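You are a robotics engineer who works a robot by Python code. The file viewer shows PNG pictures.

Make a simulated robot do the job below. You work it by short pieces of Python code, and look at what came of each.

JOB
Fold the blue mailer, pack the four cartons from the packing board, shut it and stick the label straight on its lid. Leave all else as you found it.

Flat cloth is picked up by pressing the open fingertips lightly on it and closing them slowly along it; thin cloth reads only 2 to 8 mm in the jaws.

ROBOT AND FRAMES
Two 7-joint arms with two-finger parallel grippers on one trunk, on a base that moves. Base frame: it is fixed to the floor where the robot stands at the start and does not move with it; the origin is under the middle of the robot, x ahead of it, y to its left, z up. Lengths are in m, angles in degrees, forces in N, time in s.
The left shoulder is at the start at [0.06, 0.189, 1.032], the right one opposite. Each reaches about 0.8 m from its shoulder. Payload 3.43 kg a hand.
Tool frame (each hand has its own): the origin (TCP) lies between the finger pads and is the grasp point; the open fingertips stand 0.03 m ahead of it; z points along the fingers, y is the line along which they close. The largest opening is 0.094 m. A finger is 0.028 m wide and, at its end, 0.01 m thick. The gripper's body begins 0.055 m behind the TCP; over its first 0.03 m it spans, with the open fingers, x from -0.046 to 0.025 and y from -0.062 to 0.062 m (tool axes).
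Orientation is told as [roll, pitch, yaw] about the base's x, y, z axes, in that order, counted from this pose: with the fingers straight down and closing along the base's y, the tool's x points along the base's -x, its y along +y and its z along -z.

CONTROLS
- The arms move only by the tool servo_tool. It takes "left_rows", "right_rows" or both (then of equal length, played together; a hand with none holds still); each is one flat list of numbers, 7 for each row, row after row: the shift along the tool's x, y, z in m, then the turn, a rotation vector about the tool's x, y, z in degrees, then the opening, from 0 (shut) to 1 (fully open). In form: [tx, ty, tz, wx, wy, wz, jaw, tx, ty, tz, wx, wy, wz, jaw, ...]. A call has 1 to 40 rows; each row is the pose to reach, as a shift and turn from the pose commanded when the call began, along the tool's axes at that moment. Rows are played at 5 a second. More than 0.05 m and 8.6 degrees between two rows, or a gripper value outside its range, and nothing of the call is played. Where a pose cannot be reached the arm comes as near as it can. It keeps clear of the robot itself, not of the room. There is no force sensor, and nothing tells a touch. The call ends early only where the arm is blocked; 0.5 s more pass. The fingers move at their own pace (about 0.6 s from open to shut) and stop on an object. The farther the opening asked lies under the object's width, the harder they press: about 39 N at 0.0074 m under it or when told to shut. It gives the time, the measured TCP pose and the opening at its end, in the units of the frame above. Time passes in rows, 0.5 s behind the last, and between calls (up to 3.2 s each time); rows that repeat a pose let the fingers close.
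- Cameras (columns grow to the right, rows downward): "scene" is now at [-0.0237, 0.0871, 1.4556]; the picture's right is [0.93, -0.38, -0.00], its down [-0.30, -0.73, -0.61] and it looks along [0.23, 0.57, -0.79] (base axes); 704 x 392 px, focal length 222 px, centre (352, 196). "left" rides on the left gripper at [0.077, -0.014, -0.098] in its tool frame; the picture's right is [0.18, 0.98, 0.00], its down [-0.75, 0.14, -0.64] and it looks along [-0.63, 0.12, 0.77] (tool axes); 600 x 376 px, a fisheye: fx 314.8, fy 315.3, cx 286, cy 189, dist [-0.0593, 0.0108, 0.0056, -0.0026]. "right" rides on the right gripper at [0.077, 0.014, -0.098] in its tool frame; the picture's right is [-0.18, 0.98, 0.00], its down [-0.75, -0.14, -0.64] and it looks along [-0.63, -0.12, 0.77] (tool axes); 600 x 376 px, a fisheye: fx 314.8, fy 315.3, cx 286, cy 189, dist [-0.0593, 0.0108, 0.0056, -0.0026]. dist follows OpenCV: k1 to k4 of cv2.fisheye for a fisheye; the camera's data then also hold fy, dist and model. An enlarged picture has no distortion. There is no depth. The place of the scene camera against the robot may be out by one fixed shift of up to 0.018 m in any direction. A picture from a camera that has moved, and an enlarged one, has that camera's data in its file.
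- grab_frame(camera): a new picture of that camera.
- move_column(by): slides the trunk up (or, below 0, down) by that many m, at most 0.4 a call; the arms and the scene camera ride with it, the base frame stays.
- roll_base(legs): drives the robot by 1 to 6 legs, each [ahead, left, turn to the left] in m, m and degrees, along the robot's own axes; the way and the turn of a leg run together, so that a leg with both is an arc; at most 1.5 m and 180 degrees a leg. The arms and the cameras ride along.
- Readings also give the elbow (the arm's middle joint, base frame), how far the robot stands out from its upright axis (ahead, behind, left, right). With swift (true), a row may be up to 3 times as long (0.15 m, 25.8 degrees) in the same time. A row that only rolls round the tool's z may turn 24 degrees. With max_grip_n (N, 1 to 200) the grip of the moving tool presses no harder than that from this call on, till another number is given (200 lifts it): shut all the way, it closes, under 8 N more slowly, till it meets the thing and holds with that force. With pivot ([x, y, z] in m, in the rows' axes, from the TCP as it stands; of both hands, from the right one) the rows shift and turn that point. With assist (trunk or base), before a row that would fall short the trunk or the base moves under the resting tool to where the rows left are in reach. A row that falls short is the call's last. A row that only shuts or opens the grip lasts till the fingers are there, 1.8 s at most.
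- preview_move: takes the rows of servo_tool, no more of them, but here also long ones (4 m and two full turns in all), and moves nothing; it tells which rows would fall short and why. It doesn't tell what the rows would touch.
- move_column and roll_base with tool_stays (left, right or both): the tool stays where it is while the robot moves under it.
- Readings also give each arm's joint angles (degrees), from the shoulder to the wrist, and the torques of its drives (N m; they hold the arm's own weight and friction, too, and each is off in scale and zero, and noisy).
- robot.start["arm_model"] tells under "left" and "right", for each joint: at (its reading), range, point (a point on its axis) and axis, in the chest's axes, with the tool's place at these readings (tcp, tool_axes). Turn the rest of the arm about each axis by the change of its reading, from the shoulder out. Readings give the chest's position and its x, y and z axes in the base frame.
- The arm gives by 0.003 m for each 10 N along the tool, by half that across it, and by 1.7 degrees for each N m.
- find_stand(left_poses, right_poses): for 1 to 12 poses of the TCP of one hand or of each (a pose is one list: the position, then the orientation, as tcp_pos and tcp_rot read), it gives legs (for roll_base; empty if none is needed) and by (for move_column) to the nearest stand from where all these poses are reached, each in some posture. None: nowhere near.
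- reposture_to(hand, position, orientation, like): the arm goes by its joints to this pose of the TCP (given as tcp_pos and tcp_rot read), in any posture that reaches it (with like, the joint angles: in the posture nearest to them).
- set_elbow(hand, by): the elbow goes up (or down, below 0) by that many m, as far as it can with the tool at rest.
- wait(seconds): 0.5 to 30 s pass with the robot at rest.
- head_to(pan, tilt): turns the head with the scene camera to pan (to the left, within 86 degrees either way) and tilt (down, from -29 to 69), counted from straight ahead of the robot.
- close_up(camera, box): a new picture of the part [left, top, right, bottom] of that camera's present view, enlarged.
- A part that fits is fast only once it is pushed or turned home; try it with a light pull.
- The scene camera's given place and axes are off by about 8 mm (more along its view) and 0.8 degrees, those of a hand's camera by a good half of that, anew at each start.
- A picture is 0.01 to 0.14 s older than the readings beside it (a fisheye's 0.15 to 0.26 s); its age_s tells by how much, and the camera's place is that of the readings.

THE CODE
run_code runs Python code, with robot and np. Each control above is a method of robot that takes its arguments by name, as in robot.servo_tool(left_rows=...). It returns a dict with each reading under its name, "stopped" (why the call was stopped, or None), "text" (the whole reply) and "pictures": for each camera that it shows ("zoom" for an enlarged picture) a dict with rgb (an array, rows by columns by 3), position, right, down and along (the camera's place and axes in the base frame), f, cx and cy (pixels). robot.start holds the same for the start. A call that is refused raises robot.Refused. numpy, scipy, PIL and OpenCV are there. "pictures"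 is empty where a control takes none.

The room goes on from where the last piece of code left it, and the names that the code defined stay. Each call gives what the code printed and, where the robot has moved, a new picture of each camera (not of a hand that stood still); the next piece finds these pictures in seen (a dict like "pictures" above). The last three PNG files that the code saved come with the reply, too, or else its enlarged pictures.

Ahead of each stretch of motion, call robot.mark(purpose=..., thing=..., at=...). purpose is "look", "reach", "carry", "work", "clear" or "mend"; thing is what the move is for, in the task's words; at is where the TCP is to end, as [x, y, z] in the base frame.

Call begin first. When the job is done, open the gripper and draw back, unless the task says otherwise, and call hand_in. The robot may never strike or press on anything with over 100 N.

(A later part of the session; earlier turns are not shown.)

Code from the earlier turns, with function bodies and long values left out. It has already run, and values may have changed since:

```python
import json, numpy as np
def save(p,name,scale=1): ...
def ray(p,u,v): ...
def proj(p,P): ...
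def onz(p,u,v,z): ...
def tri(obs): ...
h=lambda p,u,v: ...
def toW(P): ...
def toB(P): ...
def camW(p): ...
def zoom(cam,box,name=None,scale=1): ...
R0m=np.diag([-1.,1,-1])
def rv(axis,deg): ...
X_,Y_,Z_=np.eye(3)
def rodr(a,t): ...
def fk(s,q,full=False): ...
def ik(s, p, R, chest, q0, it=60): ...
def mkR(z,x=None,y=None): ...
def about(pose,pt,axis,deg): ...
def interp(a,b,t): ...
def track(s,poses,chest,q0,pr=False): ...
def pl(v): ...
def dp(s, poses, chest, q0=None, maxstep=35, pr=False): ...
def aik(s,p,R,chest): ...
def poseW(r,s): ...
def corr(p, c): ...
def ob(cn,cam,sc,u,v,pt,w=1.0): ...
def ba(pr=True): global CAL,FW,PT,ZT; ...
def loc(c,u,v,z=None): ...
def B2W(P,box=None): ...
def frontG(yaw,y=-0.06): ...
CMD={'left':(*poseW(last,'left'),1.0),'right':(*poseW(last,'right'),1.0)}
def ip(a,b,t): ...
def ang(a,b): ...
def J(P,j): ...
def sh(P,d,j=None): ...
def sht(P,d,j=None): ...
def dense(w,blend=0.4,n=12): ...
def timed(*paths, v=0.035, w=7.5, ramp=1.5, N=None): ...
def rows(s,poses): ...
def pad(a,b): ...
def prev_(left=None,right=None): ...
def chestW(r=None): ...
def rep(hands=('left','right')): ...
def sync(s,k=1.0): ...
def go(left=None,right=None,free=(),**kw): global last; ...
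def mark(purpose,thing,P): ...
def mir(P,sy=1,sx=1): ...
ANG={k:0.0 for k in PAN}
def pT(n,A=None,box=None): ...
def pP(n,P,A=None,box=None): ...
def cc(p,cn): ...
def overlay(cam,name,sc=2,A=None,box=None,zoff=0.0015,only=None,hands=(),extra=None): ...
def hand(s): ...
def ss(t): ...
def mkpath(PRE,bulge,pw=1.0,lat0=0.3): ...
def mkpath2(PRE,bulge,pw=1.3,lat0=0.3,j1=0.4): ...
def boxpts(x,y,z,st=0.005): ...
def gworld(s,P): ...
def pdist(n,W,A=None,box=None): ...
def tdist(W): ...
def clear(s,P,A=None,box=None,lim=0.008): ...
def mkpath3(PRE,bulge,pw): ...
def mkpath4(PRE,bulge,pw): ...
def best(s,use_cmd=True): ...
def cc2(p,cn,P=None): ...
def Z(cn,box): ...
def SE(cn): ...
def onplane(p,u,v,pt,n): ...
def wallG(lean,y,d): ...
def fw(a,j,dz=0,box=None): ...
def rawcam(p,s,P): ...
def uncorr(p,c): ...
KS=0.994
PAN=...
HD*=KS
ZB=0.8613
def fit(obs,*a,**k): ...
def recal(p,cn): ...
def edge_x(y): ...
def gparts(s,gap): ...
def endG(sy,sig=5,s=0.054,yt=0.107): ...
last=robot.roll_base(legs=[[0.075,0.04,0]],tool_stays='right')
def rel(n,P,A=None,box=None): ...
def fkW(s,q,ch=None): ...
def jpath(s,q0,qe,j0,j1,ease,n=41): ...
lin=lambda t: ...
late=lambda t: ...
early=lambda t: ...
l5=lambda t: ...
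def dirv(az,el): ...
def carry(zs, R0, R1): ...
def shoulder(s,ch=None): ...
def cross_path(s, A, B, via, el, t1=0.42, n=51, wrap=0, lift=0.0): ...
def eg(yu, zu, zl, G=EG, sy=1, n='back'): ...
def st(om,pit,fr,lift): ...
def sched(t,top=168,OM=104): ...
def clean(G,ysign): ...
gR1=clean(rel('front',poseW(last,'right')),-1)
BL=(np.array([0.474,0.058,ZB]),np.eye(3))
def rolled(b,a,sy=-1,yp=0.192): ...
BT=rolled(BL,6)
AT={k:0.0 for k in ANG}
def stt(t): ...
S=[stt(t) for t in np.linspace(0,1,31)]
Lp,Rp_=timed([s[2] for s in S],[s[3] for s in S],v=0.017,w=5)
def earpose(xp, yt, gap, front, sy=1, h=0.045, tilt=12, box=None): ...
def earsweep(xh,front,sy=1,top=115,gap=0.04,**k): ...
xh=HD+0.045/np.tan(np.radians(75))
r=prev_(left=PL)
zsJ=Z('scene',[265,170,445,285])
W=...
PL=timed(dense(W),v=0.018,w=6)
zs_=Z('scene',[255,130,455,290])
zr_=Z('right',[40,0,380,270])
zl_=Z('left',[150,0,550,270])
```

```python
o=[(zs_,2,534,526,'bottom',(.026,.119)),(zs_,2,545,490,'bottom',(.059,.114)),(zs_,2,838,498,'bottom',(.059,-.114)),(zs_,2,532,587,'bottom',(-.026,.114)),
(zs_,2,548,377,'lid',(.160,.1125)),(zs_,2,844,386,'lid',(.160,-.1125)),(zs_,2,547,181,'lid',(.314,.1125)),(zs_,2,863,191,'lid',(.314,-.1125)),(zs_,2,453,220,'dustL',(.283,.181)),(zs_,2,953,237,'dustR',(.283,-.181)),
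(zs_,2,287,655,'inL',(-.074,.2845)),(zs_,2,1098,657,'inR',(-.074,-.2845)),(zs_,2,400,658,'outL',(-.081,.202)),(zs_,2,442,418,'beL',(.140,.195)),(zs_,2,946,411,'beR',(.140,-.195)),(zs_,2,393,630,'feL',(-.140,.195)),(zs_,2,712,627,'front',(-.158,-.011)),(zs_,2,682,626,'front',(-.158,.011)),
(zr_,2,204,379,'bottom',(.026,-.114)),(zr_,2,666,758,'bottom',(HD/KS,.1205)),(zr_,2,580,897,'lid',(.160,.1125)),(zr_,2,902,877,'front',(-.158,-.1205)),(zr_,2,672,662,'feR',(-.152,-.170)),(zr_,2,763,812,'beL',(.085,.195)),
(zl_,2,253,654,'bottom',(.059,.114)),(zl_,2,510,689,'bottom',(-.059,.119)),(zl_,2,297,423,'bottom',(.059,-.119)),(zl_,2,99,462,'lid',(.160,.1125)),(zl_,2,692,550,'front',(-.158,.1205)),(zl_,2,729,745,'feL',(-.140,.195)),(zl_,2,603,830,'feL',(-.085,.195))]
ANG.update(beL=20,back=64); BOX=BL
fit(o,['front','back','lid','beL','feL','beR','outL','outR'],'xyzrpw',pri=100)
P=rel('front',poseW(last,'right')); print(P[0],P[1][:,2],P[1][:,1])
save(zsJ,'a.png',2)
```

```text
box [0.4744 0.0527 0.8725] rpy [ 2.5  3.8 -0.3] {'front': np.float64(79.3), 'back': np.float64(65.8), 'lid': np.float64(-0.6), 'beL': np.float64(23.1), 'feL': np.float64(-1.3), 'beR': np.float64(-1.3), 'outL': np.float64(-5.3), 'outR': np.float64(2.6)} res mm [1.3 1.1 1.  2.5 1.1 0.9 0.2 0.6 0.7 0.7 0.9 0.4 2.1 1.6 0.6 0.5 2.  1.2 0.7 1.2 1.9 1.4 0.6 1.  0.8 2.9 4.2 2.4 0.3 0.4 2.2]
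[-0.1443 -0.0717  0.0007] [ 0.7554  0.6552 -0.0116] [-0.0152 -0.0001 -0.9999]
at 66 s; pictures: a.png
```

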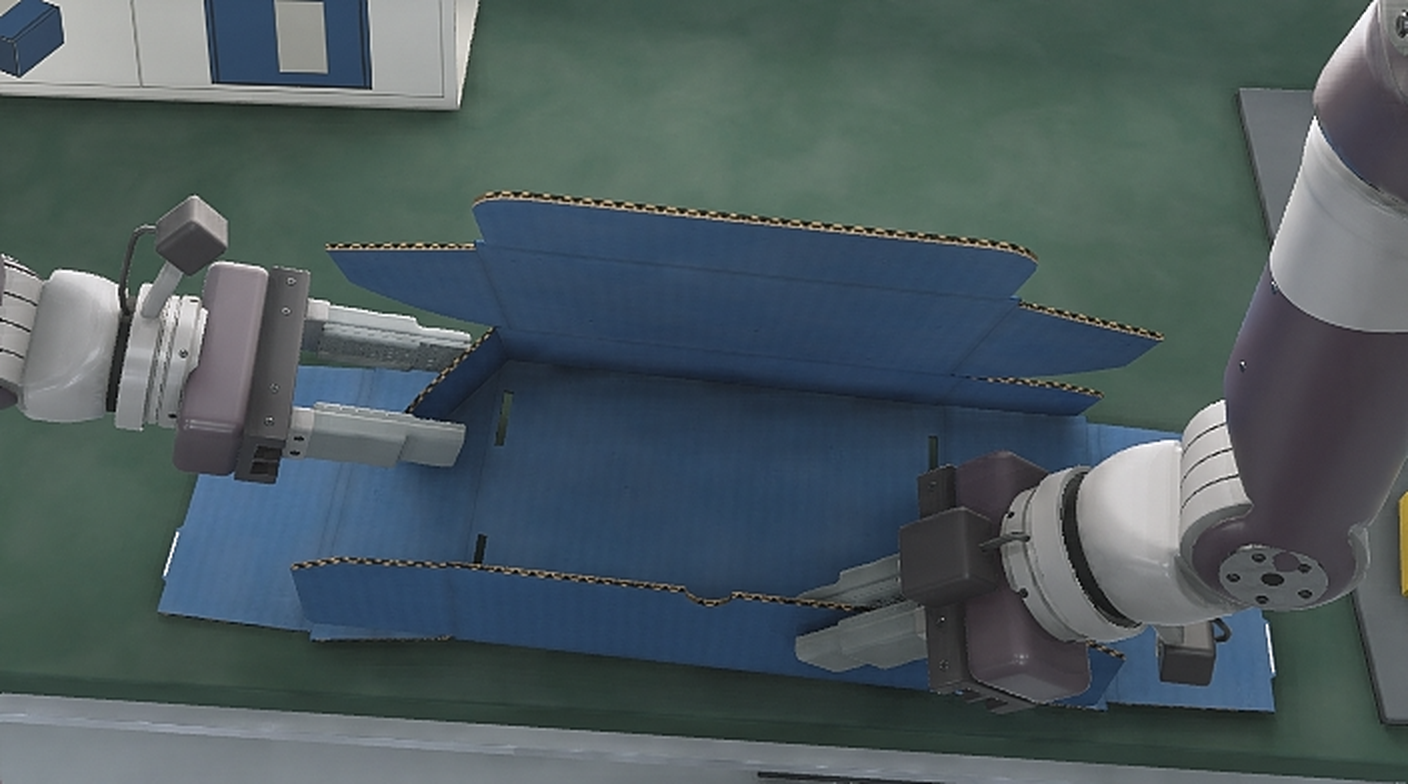

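```python
sync('right',0.5)
GL=clean(rel('front',CMD['right']),-1); print(GL[0],GL[1][:,2])
BL=(np.array([0.474,0.056,ZB]),np.eye(3)); BT=rolled(BL,8)
AT={k:0.0 for k in ANG}; AT.update(front=82,back=66,beL=23,outL=-5)
Rt=J(pP('front',GL,AT,BT),0)
def earG(lam,sy=1,sx=1,tcp=(0.131,0.171)):
    z=np.array([-sx*np.cos(np.radians(lam)),-sy*np.sin(np.radians(lam)),0]); return (np.array([sx*tcp[0],sy*tcp[1],0]),mkR(z,x=sx*X_))
GE=earG(52)
def ep(be,j,back=66,b=None): return J(pP('beL',GE,dict(AT,beL=be,back=back),b or BT),j)
E0=ep(23,0.38)
W=[CMD['left'],sht(E0,[0,0,-0.06]),E0]
PL=timed(dense(W),v=0.02,w=6.5)
PR_=timed(dense([CMD['right'],Rt]),v=0.008,w=2)
for P in PL: print(P[0],clear('left',P,AT,BT,lim=0.01))
ROT=[ep(b,0.07,66+10*min(1,(b-23)/50)) for b in np.linspace(23,118,20)]
for P,b in list(zip(ROT,np.linspace(23,118,20)))[::3]:
    A=dict(AT,beL=b,back=66+10*min(1,(b-23)/50)); WL=np.vstack(list(gworld('left',P).values())); WR=np.vstack(list(gworld('right',Rt).values()))
    from scipy.spatial import cKDTree
    print(round(b),' '.join(x for x in clear('left',P,A,BT,0.012).split() if '/beL' not in x),'hands',cKDTree(WR).query(WL)[0].min().round(3))
prev_(left=PL+ROT,right=PR_); n,pp=dp('left',PL+ROT,chestW(),last['left_joint angles']); print(n,len(PL+ROT),pp[-1].round())
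```

```text
[-0.1444 -0.0717  0.    ] [0.7553 0.6554 0.    ]
[0.5142 0.2897 0.9604] 
[0.5198 0.284  0.9679] 
[0.5254 0.2783 0.9755] 
[0.531  0.2726 0.983 ] 
[0.5366 0.2669 0.9906] 
[0.5422 0.2608 0.9977] 
[0.5479 0.2531 1.0028] 
[0.5536 0.2406 1.0011] 
[0.555  0.2278 0.987 ] 
[0.5556 0.2159 0.972 ] 
[0.5558 0.2119 0.967 ] cam/dustL:9.1
23 cam/dustL:9.1 hands 0.233
38  hands 0.225
53  hands 0.202
68  hands 0.169
83  hands 0.142
98  hands 0.121
113 f+/back:10.8 hands 0.087
preview: left hand would fall short: row 23, 24, 25, 26, 27, 28, 29, 30, 31 (row 23: joint 2, 7 at its end (1 is at the shoulder); short by 0.004 m and 4.0 degrees; another posture of the arm reaches the last pose; with assist the robot looks for a place from which the rows are in reach)
21 31 [  -2.  -11.   79.   88.  -44.  -14. -154.]
at 66 s; pictures: scene
```

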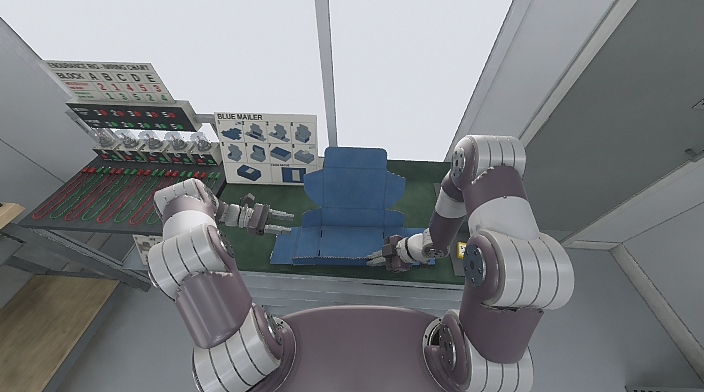

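```python
def contact(n,Wp,A,box,lo=0,hi=175):
    # angle to which points Wp (behind the panel) push panel n, and where they touch
    par,pt,ax,poly=PAN[n]; t,R=pT(par,A,box); L=(Wp-t)@R-np.array(pt); ax=np.array(ax,float); out=np.cross(Z_,ax); poly=np.array(poly)
    u=L@out; w=L[:,2]; r=np.hypot(u,w); a=np.degrees(np.arctan2(w,u)+np.arcsin(np.clip(0.0012/np.maximum(r,1e-6),0,1))); a=np.where(a<-120,a+360,a)
    F=np.array(pt)+(L@ax)[:,None]*ax+r[:,None]*out; ins=np.zeros(len(F),bool)
    for p,q in zip(poly,np.roll(poly,-1,0)):
        e=q-p
        if abs(e[1])>1e-12: ins^=((p[1]>F[:,1])!=(q[1]>F[:,1]))&(F[:,0]<p[0]+e[0]*(F[:,1]-p[1])/e[1])
    if not ins.any(): return None
    i=np.where(ins)[0][a[ins].argmax()]; return round(a[i],1),round(abs(F[i,0]),3),round(r[i],3)
def earpath(n,specs,A,box,front,sy=1,gap=0.04,tilt=20,h=0.026):
    # specs: (angle, radius) for the upper tip corner of the pushing pad
    out=[]; s=1 if front else -1; al=np.radians(A['front' if front else 'back'])
    for be,r in specs:
        b=np.radians(be); zc=h+0.014*np.cos(np.radians(tilt)); nn=r*np.sin(b); ss_=(zc-nn*np.cos(al))/np.sin(al)
        x=-s*(HD+ss_*np.cos(al)-nn*np.sin(al)); y=0.1198+r*np.cos(b)
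        x-=s*0.0012*np.cos(b); y+=0.0012*np.sin(b)
        if be>92: x+=s*0.008
        out.append(earpose(x,y+0.014*np.sin(np.radians(tilt)),gap,front,sy,h,tilt,box))
    return out
An=dict(AT,back=71)
SW=earpath('beL',[(6,0.058),(25,0.062),(45,0.062),(65,0.061),(85,0.058),(100,0.052),(118,0.047)],An,BT,False)
s0=earpath('beL',[(6,0.058)],dict(AT,back=64),BT,False)[0]; pre=sht(s0,[0,0,-0.032])
c=CMD['left']; mid=ip(c,pre,0.5); mid=sh(mid,[0,0.008,0.004])
PL1=timed(dense([c,mid,pre,s0]+SW[1:5],blend=0.35),v=0.017,w=6); PL2=timed(dense(SW[4:]),v=0.012)
for P in PL1+PL2:
    G=gworld('left',P); print(rel('bottom',P,AT,BT)[0],[contact('beL',G['f-'],dict(AT,back=a),BT) for a in(66,76)],' '.join(x for x in clear('left',P,AT,BT,0.008).split() if not x.startswith('f-/beL')))
prev_(left=PL1+PL2,right=PR_); print(len(PL1))
```

```text
[0.0429 0.2463 0.0379] [None, None] 
[0.0572 0.2492 0.0443] [None, None] 
[0.0702 0.2403 0.0462] [None, None] 
[0.0724 0.2252 0.0416] [(np.float64(5.5), np.float64(0.125), np.float64(0.073)), (np.float64(-0.9), np.float64(0.125), np.float64(0.072))] 
[0.0678 0.2114 0.0366] [(np.float64(8.9), np.float64(0.119), np.float64(0.059)), (np.float64(2.6), np.float64(0.124), np.float64(0.073))] f+/beL:5.2
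[0.0518 0.2096 0.0363] [(np.float64(22.6), np.float64(0.112), np.float64(0.061)), (np.float64(17.2), np.float64(0.115), np.float64(0.059))] 
[0.0369 0.2039 0.0363] [(np.float64(36.3), np.float64(0.106), np.float64(0.063)), (np.float64(32.3), np.float64(0.111), np.float64(0.06))] 
[0.0243 0.1937 0.0363] [(np.float64(50.3), np.float64(0.101), np.float64(0.063)), (np.float64(47.6), np.float64(0.108), np.float64(0.059))] 
[0.0155 0.1802 0.0363] [(np.float64(64.9), np.float64(0.097), np.float64(0.062)), (np.float64(63.2), np.float64(0.106), np.float64(0.058))] 
[0.0121 0.1644 0.0363] [(np.float64(80.0), np.float64(0.096), np.float64(0.06)), (np.float64(79.3), np.float64(0.105), np.float64(0.056))] 
[0.0113 0.159  0.0363] [(np.float64(85.1), np.float64(0.095), np.float64(0.06)), (np.float64(84.8), np.float64(0.105), np.float64(0.056))] 
[0.011  0.1563 0.0363] [(np.float64(87.7), np.float64(0.095), np.float64(0.06)), (np.float64(87.6), np.float64(0.105), np.float64(0.056))] 
[0.0105 0.1481 0.0363] [(np.float64(96.5), np.float64(0.099), np.float64(0.051)), (np.float64(97.1), np.float64(0.108), np.float64(0.047))] 
[0.0133 0.1405 0.0363] [(np.float64(105.5), np.float64(0.1), np.float64(0.05)), (np.float64(107.0), np.float64(0.108), np.float64(0.046))] body/beL:5.6
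[0.0182 0.134  0.0363] [(np.float64(114.6), np.float64(0.102), np.float64(0.048)), (np.float64(117.2), np.float64(0.109), np.float64(0.044))] body/beL:-0.8
[0.0199 0.1318 0.0363] [(np.float64(117.7), np.float64(0.103), np.float64(0.047)), (np.float64(120.7), np.float64(0.11), np.float64(0.043))] body/beL:-1.3
preview: every row is in reach
11
at 66 s; pictures: scene
```

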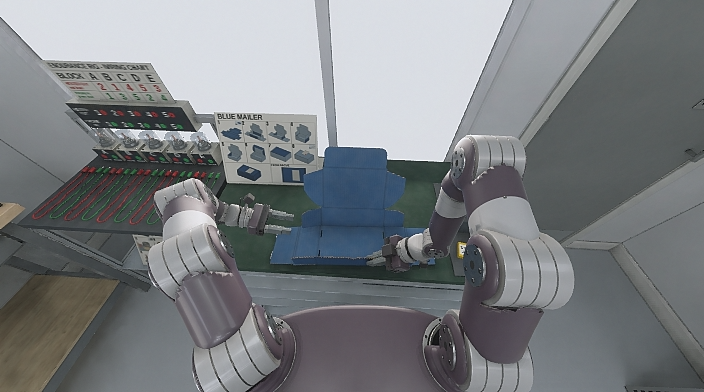

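```python
SW=earpath('beL',[(6,0.058),(25,0.062),(45,0.062),(65,0.061),(85,0.058),(100,0.052),(118,0.047)],An,BT,False,gap=0.048)
s0=earpath('beL',[(8,0.058)],dict(AT,back=65),BT,False,gap=0.05)[0]; pre=sht(s0,[0,0,-0.032])
mid=sh(ip(c,pre,0.5),[0,0.008,0.004])
PL1=timed(dense([c,mid,pre,s0]+SW[1:5],blend=0.35),v=0.013,w=6)
PR_=timed(dense([CMD['right'],Rt]),N=4)
mark('work','left back ear of the blue mailer',SW[-1])
go(left=PL1,right=PR_); BOX=BT; ANG.update(AT); ANG.update(beL=85,back=70)
zs_=Z('scene',[265,130,425,280]); overlay(zs_,'a.png',hands=[hand('left'),hand('right')])
zr_=Z('right',[120,120,300,270]); overlay(zr_,'c.png',only=['back','bottom','beL'])
```

```text
t 69.3 rows 13 chest [0.0748 0.0411 1.1896 0.    ]
left at [0.4809 0.2066 0.9453] err mm [-0.4 -0.3 -1.3] deg [0.2 0.2 0.2] gap 0.0489 q [24.6, 42.0, 40.2, 81.1, -121.1, -69.6, -163.7] tq [-0.03, -12.72, -6.92, -1.4, 0.12, -1.2, -0.06]
right at [ 0.386  -0.025   0.9436] err mm [-0.   0.7  0.7] deg [-0.1  0.   0.3] gap 0.007 q [8.0, 31.7, 36.5, 121.5, -82.0, -50.1, -23.2] tq [0.0, -9.05, -3.65, 0.26, -0.2, -1.58, -0.06]
at 69 s; pictures: scene, right, left, a.png, c.png
```

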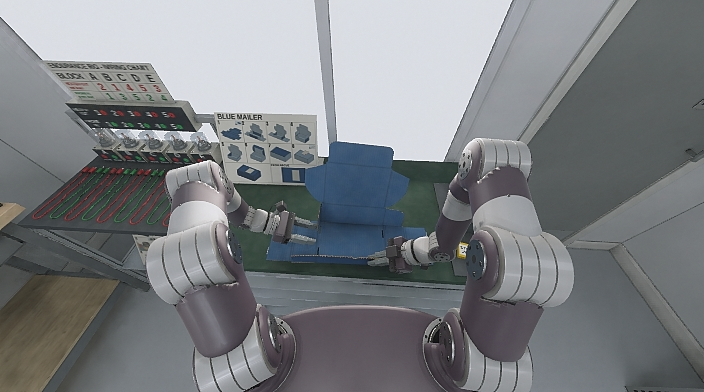

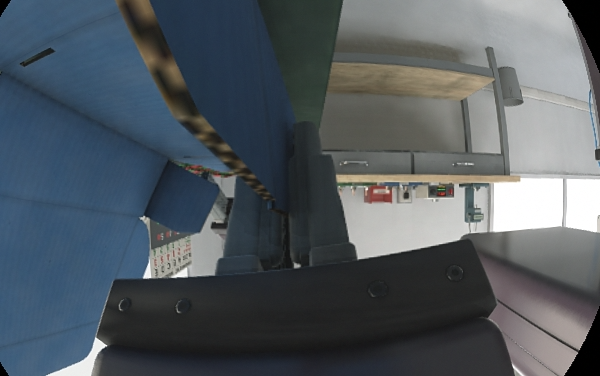

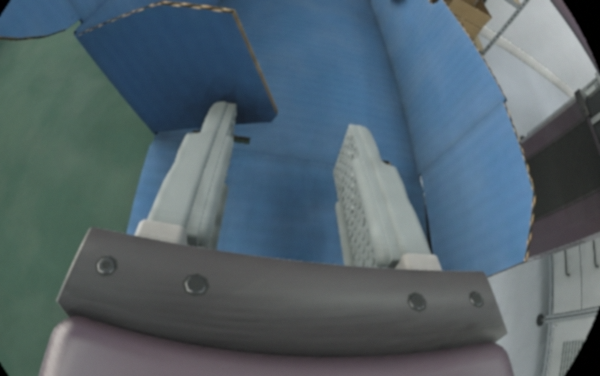

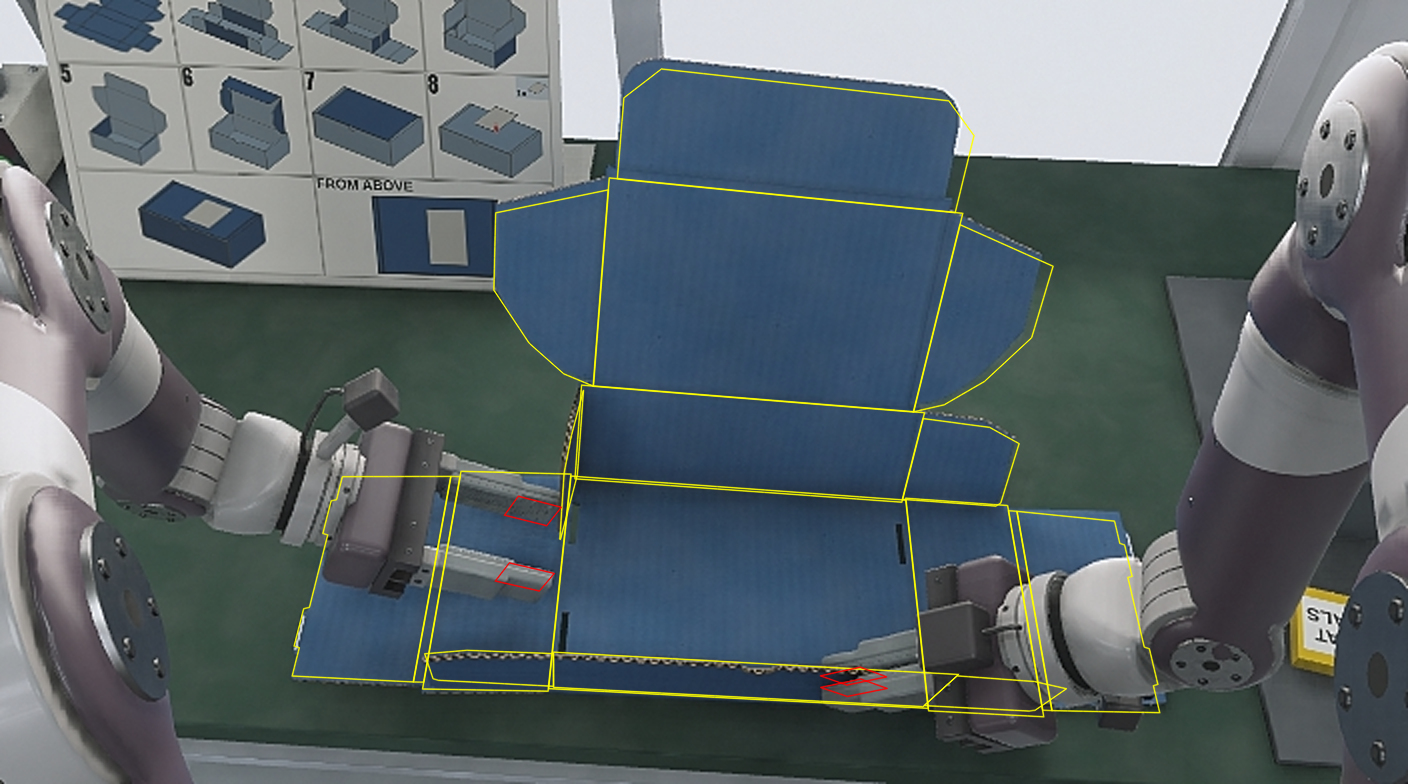

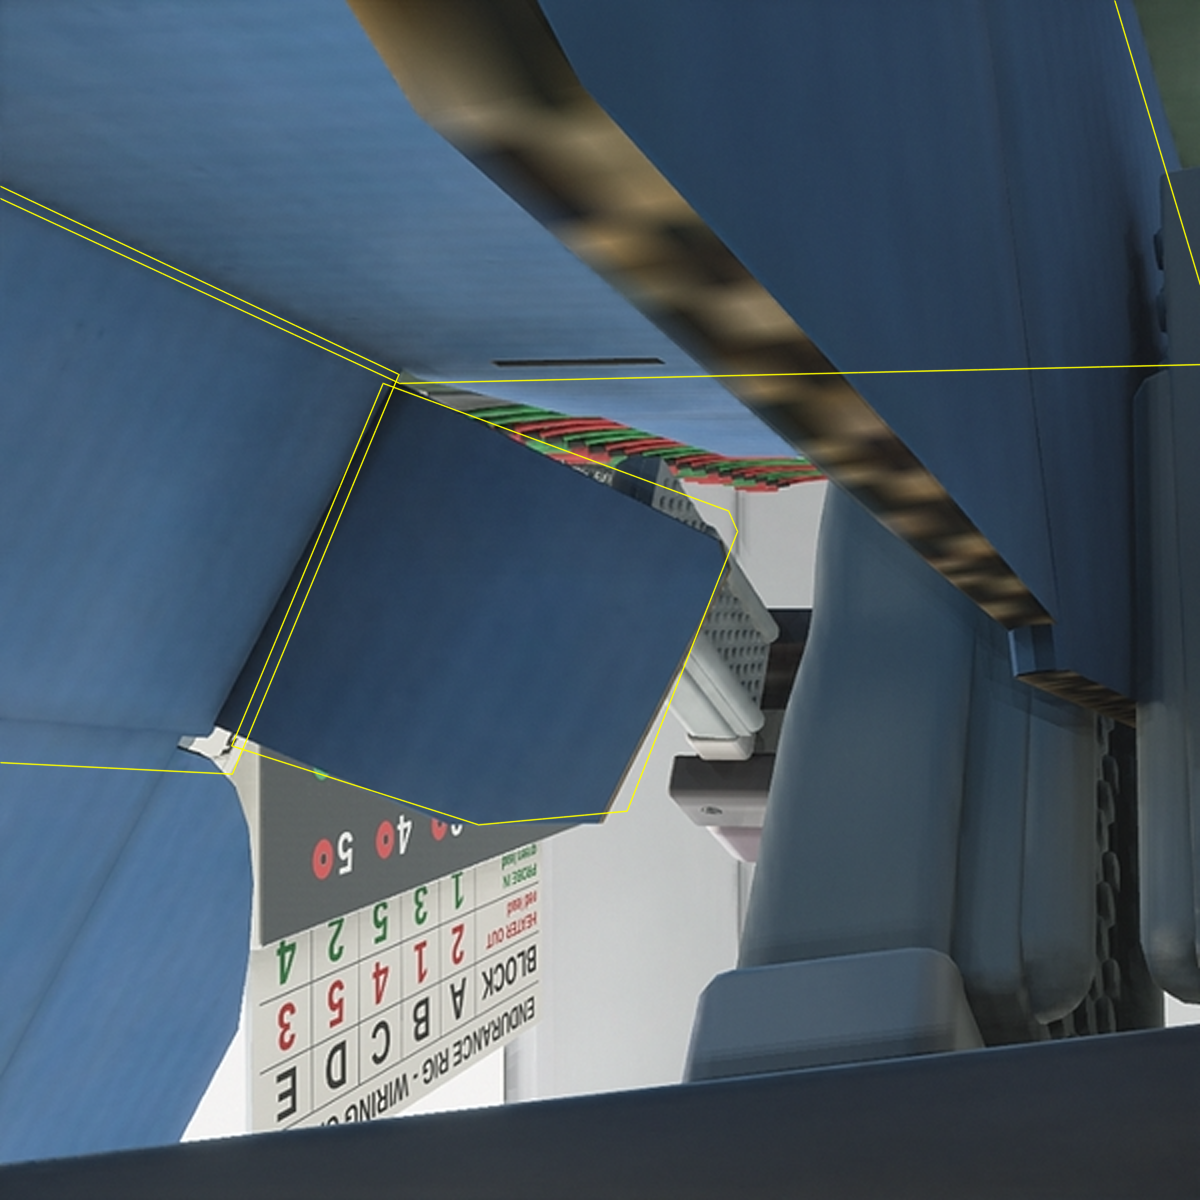

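```python
def sideR(tau,psi,sy=1):
    # fingers inward-down by tau from upright, pitched forward by psi, camera toward me
    return rv(X_,-sy*tau)@rv(Y_,-psi)@R0m
def tippose(tip,R,gap,box=None): return J(B2W((np.asarray(tip,float)-0.03*R[:,2],R),box),gap/0.094)
def solve_push(n,be,r,h,R,A,box,sy=1,gap=0.004,s=1):
    # place the closed tips so that they hold ear n at angle be, touching at radius r
    al=np.radians(A['front' if s>0 else 'back']); b=np.radians(be); nn=r*np.sin(b); ss_=(h-nn*np.cos(al))/np.sin(al)
    c=np.array([-s*(HD+ss_*np.cos(al)-nn*np.sin(al)),sy*(0.1198+r*np.cos(b)),h])
    t,Rn=pT(n,dict(A,**{n:be}),(np.zeros(3),np.eye(3))); nrm=Rn[:,2]
    F=np.vstack([gparts('left',gap)[k] for k in('f+','f-')]); F=F[F[:,2]>0.0]; Fw=F@R.T; d=Fw@nrm; sel=Fw[d>d.max()-0.0006].mean(0)
    return J(B2W((c-nrm*0.0014-sel,R),box),gap/0.094)
sync('left',0.4)
ANG.update(back=66); AF=dict(ANG,front=73,beL=42)
RF=sideR(62,22)
FS=[solve_push('feL',b,r,0.042,RF,AF,BOX) for b,r in((-7,0.058),(15,0.058),(40,0.058),(65,0.058),(90,0.055),(105,0.053),(118,0.051))]
for P in FS:
    G=gworld('left',P); cs=contact('feL',np.vstack([G['f+'],G['f-']]),AF,BOX); print(rel('bottom',P)[0],cs,clear('left',P,dict(AF,feL=max(0,cs[0])),BOX,0.01))
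B1=earpath('beL',[(95,0.056)],dict(ANG,back=67),BOX,False,gap=0.048)[0]
out1=sht(B1,[0,0,-0.085]); 
def rollpath(A,B,via,twist,n=41):
    T=np.linspace(0,1,n); zs=[(A[1][:,2]*(1-t)+B[1][:,2]*t) for t in T]; zs=[z/np.linalg.norm(z) for z in zs]
    Rs,tw=carry(zs,A[1],B[1]); tw+=360*round((twist-tw)/360); c=2*np.asarray(via)-0.5*(A[0]+B[0])
    return [((1-t)**2*A[0]+2*t*(1-t)*c+t*t*B[0],R@rv(Z_,tw*t),A[2]+(B[2]-A[2])*min(1,2*t)) for t,R in zip(T,Rs)],tw
preF=sh(FS[0],BOX[1]@[-0.012,0.012,0.012])
for twist in(270,-270):
    path,tw=rollpath(out1,preF,B2W([-0.06,0.275,0.115]),twist); print(tw,dp('left',timed(path),chestW(),last['left_joint angles'])[0])
```

```text
[-0.1242  0.2015  0.0419] (np.float64(-6.9), np.float64(0.125), np.float64(0.057)) f-/feL:6.5
[-0.1015  0.2017  0.0416] (np.float64(14.8), np.float64(0.118), np.float64(0.058)) f+/feL:4.9 f-/feL:-0.3
[-0.0779  0.1907  0.0417] (np.float64(39.8), np.float64(0.111), np.float64(0.058)) f+/feL:6.7 f-/feL:-0.3
[-0.0589  0.1721  0.0423] (np.float64(65.0), np.float64(0.106), np.float64(0.061)) f+/feL:7.1 f-/feL:-0.3
[-0.0324  0.156   0.0469] (np.float64(89.8), np.float64(0.106), np.float64(0.055)) f+/feL:6.3 f-/feL:-0.3
[-0.036   0.1423  0.047 ] (np.float64(104.8), np.float64(0.107), np.float64(0.053)) f+/feL:5.2 f-/feL:-0.3
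[-0.0422  0.1319  0.0471] (np.float64(117.8), np.float64(0.109), np.float64(0.051)) f+/feL:3.9 f-/feL:-0.3
91.55747785929616 4
-268.44252214070383 38
at 69 s; pictures: none, as the robot has not moved
```

```python
FS=[solve_push('feL',b,r,0.042,RF,AF,BOX) for b,r in((-9,0.058),(15,0.058),(40,0.058),(65,0.059),(90,0.042),(105,0.042),(118,0.042))]
preF=sh(FS[0],BOX[1]@[-0.006,0.010,0.008]); out1=sht(B1,[0,0,-0.075])
path,tw=rollpath(out1,preF,B2W([-0.065,0.27,0.10]),-270)
PA=timed(dense([CMD['left'],B1]),N=2)+timed(dense([B1,out1],blend=0)+path[1:],v=0.03,w=19,ramp=1)
PB=timed(dense([preF]+FS,blend=0.4),v=0.016)
for P in PA: print(rel('bottom',P)[0],clear('left',P,AF,BOX,0.015))
PR_=timed(dense([CMD['right'],J(pP('front',GL,AF,BOX),0)]),N=5)
r=prev_(left=PA+PB,right=PR_)
if 'every' in r['text']:
    mark('reach','left front ear of the blue mailer',preF)
    ok=go(left=PA+[PA[-1]],right=[CMD['right']]*3+PR_,swift=True,free=['left'])
    ANG.update(AF)
zs_=Z('scene',[265,130,425,290]); overlay(zs_,'a.png',hands=[hand('left'),hand('right')])
zl_=Z('left',[100,0,500,270]); overlay(zl_,'b.png',only=['front','feL','beL','back','outL'],hands=[hand('left')])
```

```text
[0.0049 0.154  0.036 ] f+/bottom:13.3 f+/outL:11.7 f-/bottom:13.3 f-/beL:-1.4 f-/outL:11.7
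[0.0027 0.1491 0.0363] f+/bottom:11.7 f+/outL:11.6 f-/bottom:11.7 f-/beL:-1.3 f-/outL:11.6
[0.0027 0.1629 0.0413] f-/beL:-1.0
[0.0027 0.1906 0.0514] f-/beL:0.2
[0.0027 0.2183 0.0614] 
[-0.0062  0.2324  0.072 ] 
[-0.0156  0.2439  0.0809] 
[-0.025   0.2534  0.0881] 
[-0.0344  0.2607  0.0937] 
[-0.0437  0.2659  0.0975] 
[-0.0531  0.269   0.0997] 
[-0.0624  0.2701  0.1001] 
[-0.0718  0.269   0.099 ] 
[-0.0811  0.2659  0.096 ] 
[-0.0904  0.2606  0.0914] 
[-0.0998  0.2533  0.0852] 
[-0.1091  0.2439  0.0772] 
[-0.1184  0.2324  0.0675] f+/feL:13.8 f-/feL:12.4
[-0.1277  0.2188  0.0562] f+/feL:9.8 f-/feL:7.5
[-0.1323  0.2112  0.0499] f-/feL:11.9
preview: every row is in reach
t 73.8 rows 21 chest [0.0741 0.0422 1.188  0.    ]
left at [0.3407 0.2574 0.9667] err mm [-1.   0.7 -0.6] deg [-0.4  0.2  0.1] gap 0.006 q [54.4, 35.8, 30.7, 127.0, -109.2, -51.9, 60.1] tq [-0.46, -9.8, -4.7, 0.68, -0.17, -0.99, -0.04]
right at [ 0.3761 -0.0247  0.9404] err mm [ 0.1  0.6 -0.3] deg [0.1 0.3 0.2] gap 0.007 q [9.1, 29.4, 43.9, 122.6, -71.3, -55.0, -40.8] tq [0.13, -8.78, -3.29, 0.58, -0.31, -1.19, 0.0]
at 74 s; pictures: scene, right, left, a.png, b.png
```

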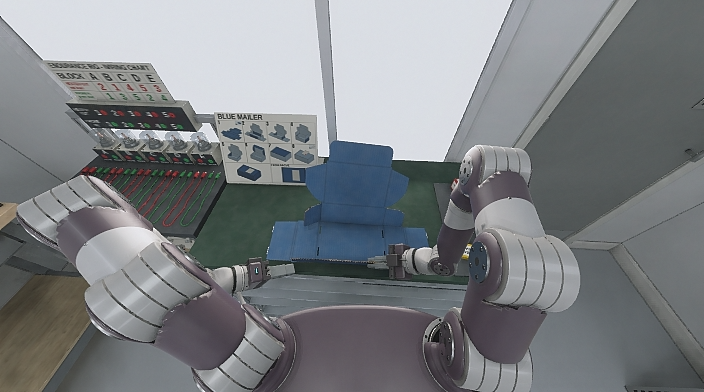

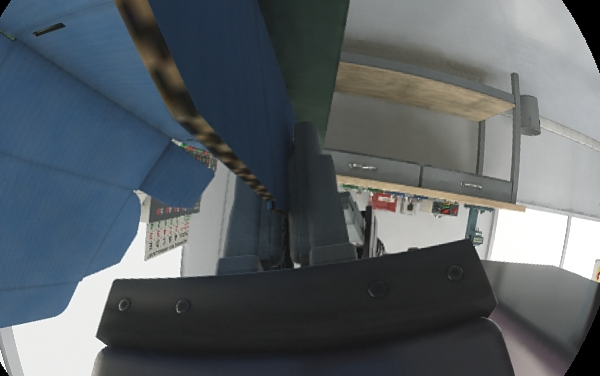

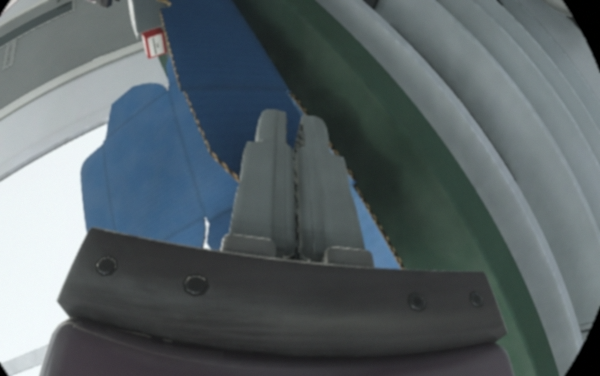

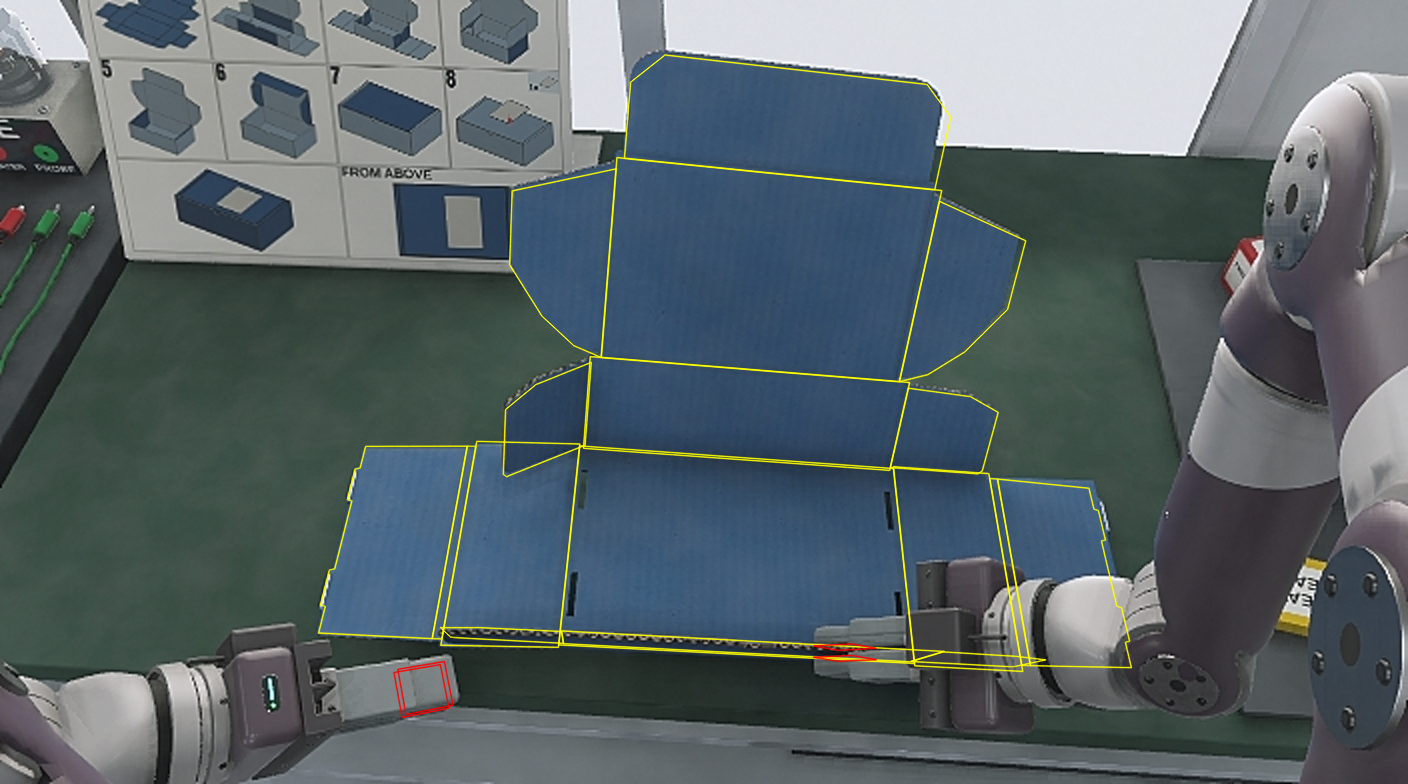

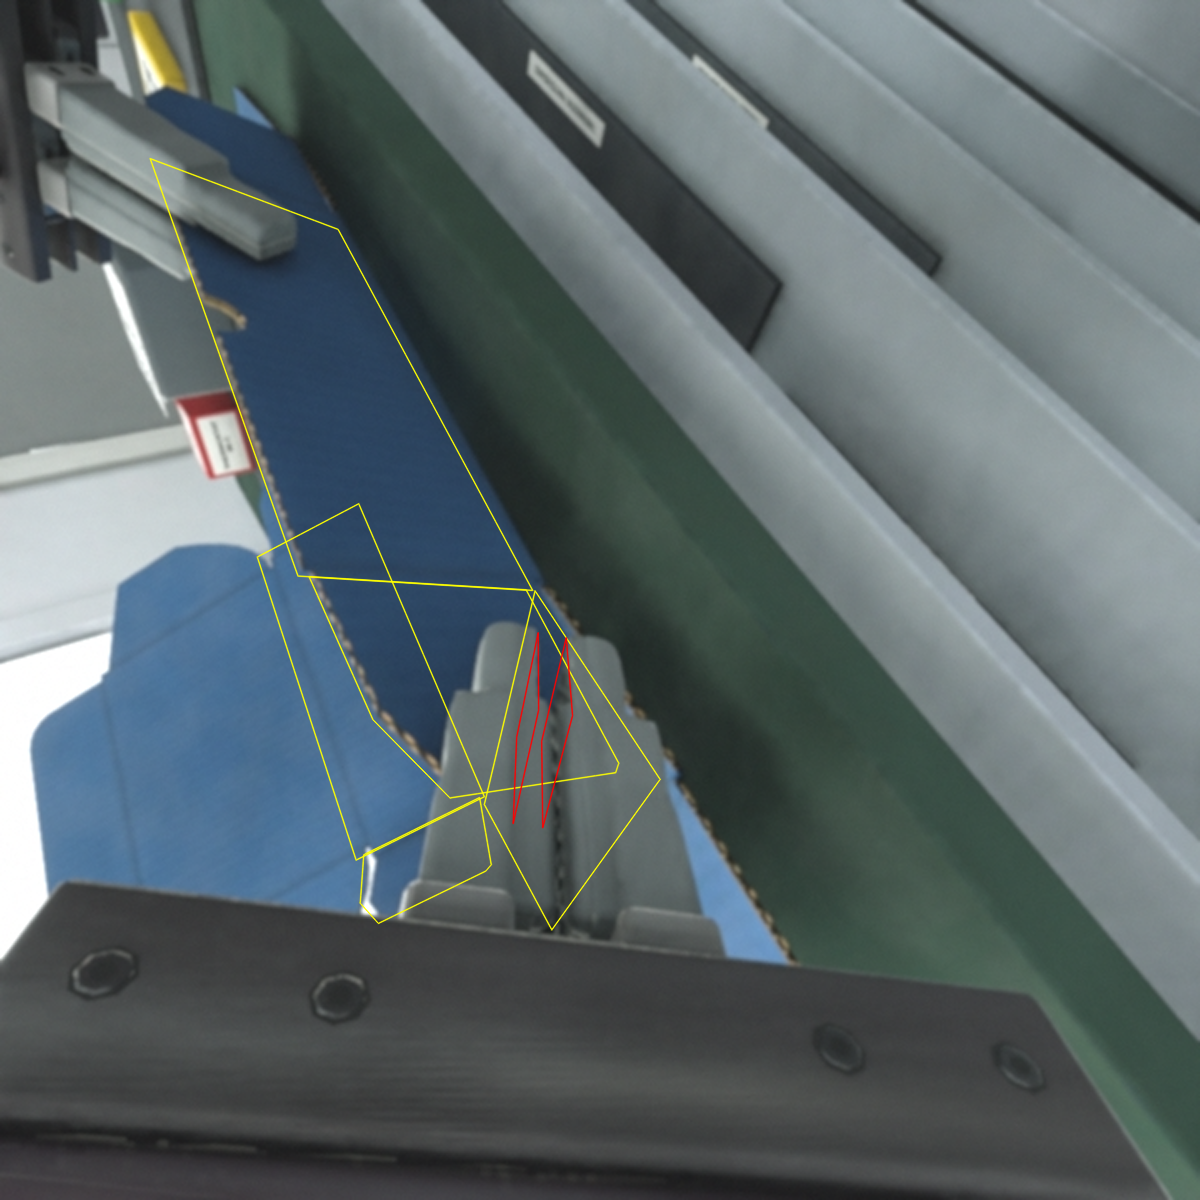

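```python
PB=timed(dense([CMD['left']]+FS,blend=0.4),v=0.016)
mark('work','left front ear of the blue mailer',FS[-1])
ok=go(left=PB)
if ok and np.linalg.norm(poseW(last,'left')[0]-CMD['left'][0])<0.004:
    a=sh(FS[-1],BOX[1]@[0.012,0.04,0.0]); b=tippose([-0.04,0.27,0.035],RF,0.004); c_=tippose([-0.04,0.318,0.005],RF,0.004); d=tippose([-0.04,0.305,-0.034],RF,0.004)
    PC=timed(dense([CMD['left'],a,b,c_,d],blend=0.45),v=0.028)
    ANG['feL']=57
    print([clear('left',P,lim=0.008) for P in PC])
    r=prev_(left=PC)
    mark('reach','left side wall of the blue mailer',d)
    if 'every' in r['text']: go(left=PC,free=['left'])
zs_=Z('scene',[235,150,425,290]); overlay(zs_,'a.png',hands=[hand('left'),hand('right')])
zl_=Z('left',[100,0,500,270]); overlay(zl_,'b.png',only=['front','feL','beL','back','outL','inL'],hands=[hand('left')])
```

```text
t 76.2 rows 10 chest [0.0744 0.0418 1.188  0.    ]
left at [0.4243 0.1832 0.9539] err mm [ 0.9  0.5 -0.2] deg [ 0.3 -0.2  0.1] gap 0.0056 q [26.7, 36.9, 32.5, 122.0, -82.6, -57.7, 60.7] tq [0.35, -10.19, -5.31, 0.66, -0.48, -1.25, 0.01]
['f+/feL:-1.5 f-/feL:-1.5', 'f+/feL:-1.5 f-/feL:-1.4', 'f-/feL:4.1', '', '', '', '', '', '', '', '']
preview: every row is in reach
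t 78.8 rows 11 chest [0.0743 0.0425 1.188  0.    ]
left at [0.4248 0.3839 0.914 ] err mm [2.  0.2 0.3] deg [ 0.1 -0.4 -0. ] gap 0.0055 q [55.4, 56.5, 16.9, 97.2, -123.4, -61.9, 83.7] tq [0.1, -13.06, -6.43, -1.09, 0.21, -1.01, -0.13]
at 79 s; pictures: scene, left, a.png, b.png
```

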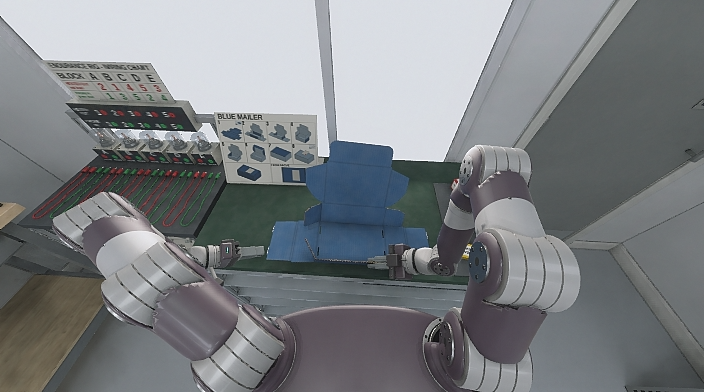

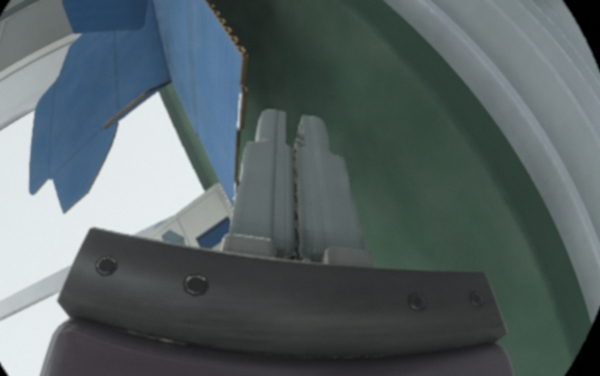

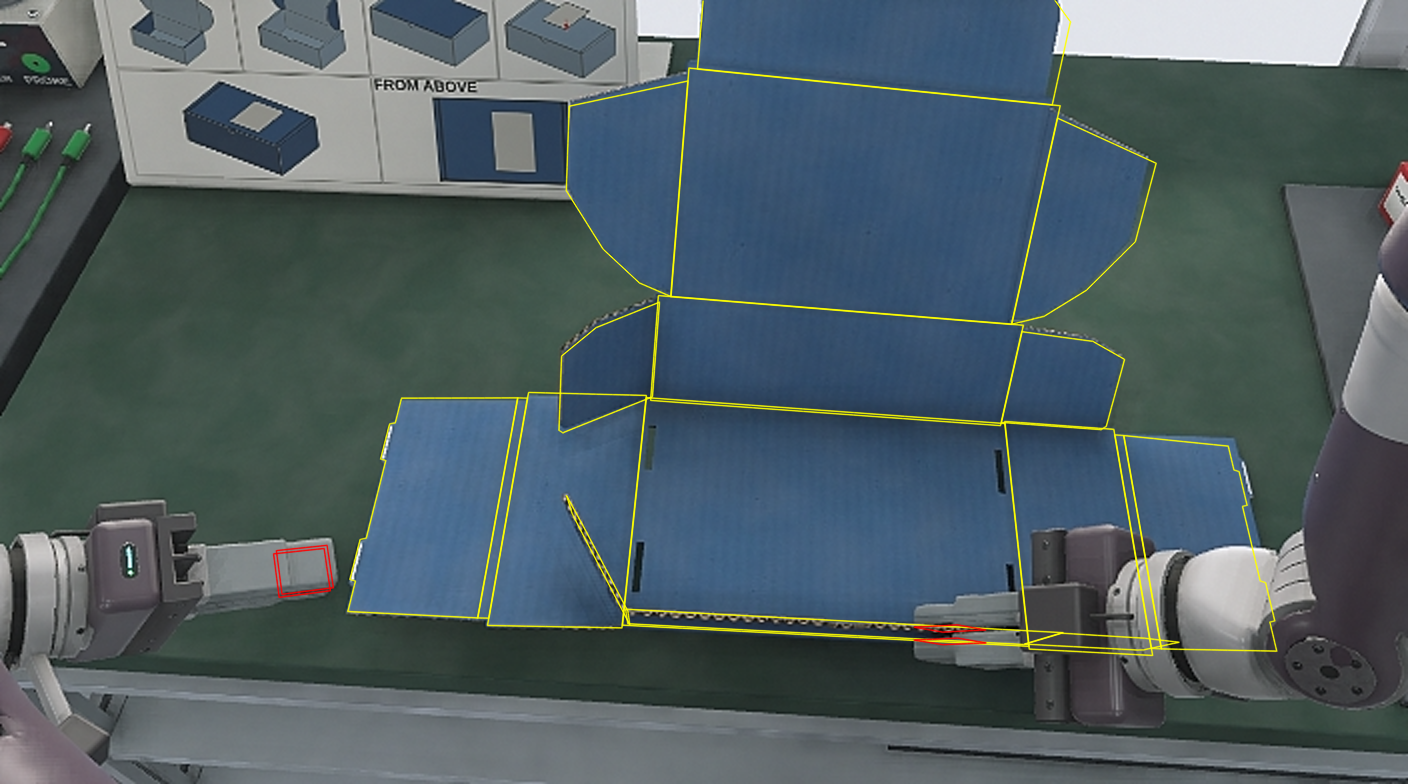

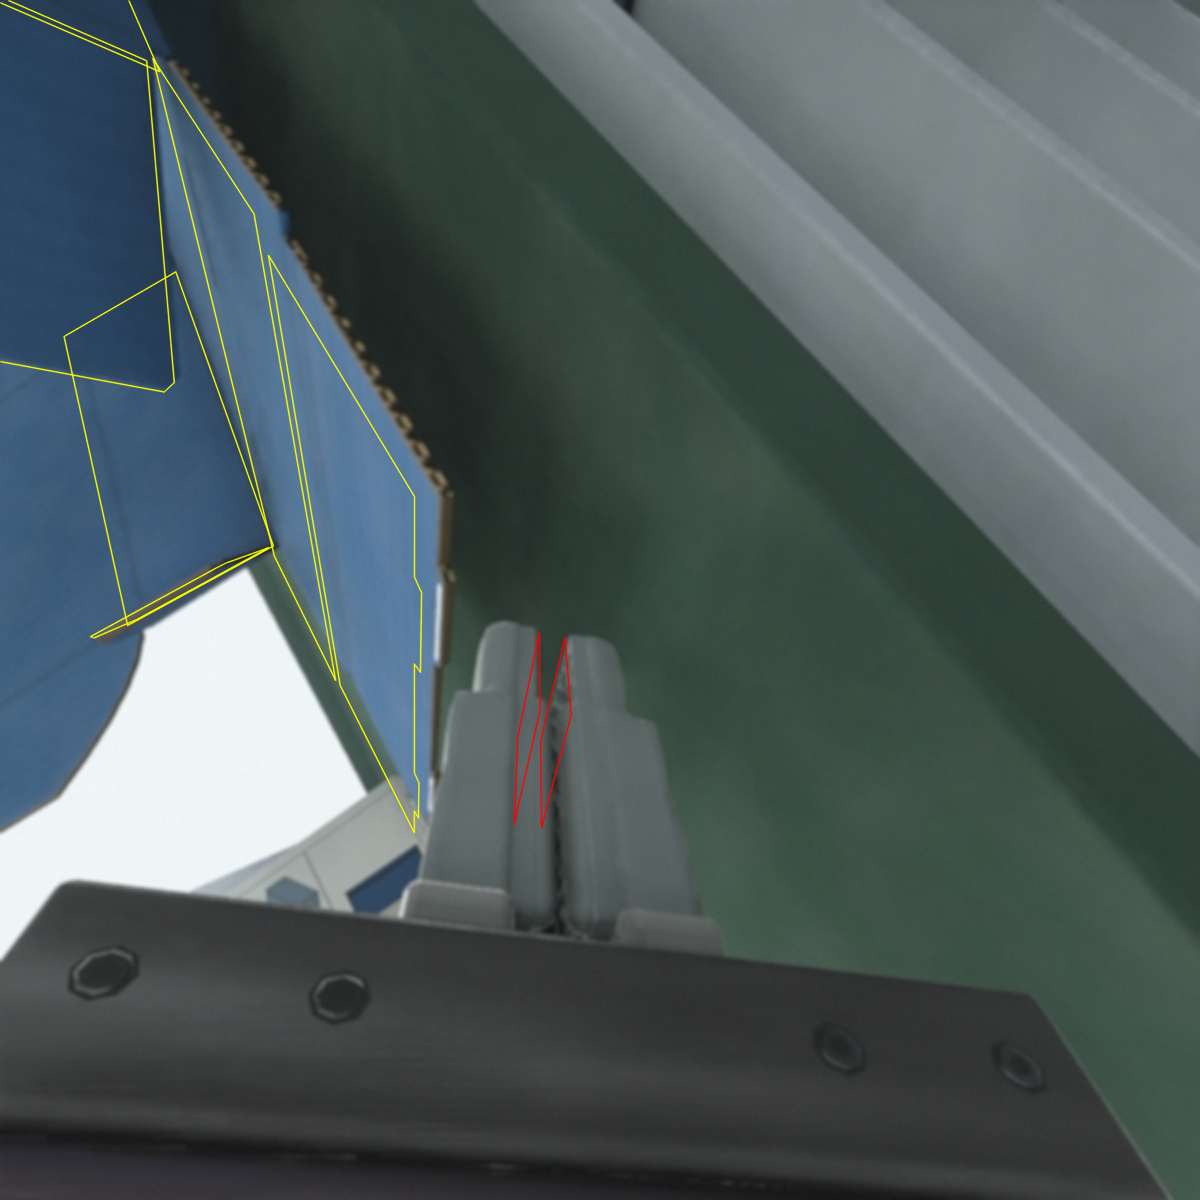

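```python
zr_=Z('right',[40,0,380,270]); save(zr_,'c.png',2); save(zs_,'a.png',2)
o=[(zs_,2,631,591,'bottom',(-.059,.119)),(zs_,2,644,542,'bottom',(-.026,.114)),(zs_,2,995,450,'bottom',(.059,-.114)),(zs_,2,1005,493,'bottom',(.026,-.119)),(zs_,2,347,612,'inL',(-.074,.2845)),(zs_,2,401,399,'inL',(.074,.2845)),(zs_,2,1235,438,'inR',(.074,-.2845)),
(zs_,2,689,62,'lid',(.314,.1125)),(zs_,2,1052,98,'lid',(.314,-.1125)),(zs_,2,670,294,'lid',(.160,.1125)),(zs_,2,1008,321,'lid',(.160,-.1125)),(zs_,2,565,495,'feL',(-.140,.195)),(zs_,2,559,352,'beL',(.140,.195)),
(zl_,2,443,486,'inL',(-.074,.2845)),(zl_,2,275,208,'outL',(-.081,.202)),(zl_,2,164,62,'bottom',(-.0805,.1205)),(zl_,2,275,548,'bottom',(.0805,.1205))]
_=fit(o,['back','beL','feL','outL','spR'],'xyzrpw',pri=10,setit=False)
```

```text
box [0.4733 0.0551 0.8882] rpy [ 7.4 -0.2 -0.3] {'back': np.float64(62.6), 'beL': np.float64(42.2), 'feL': np.float64(58.2), 'outL': np.float64(-5.4), 'spR': np.float64(8.4)} res mm [1.8 1.3 1.2 0.1 0.7 1.1 0.3 1.5 0.6 0.3 0.8 0.6 1.4 2.2 1.8 0.8 0.8]
at 79 s; pictures: c.png, a.png
```

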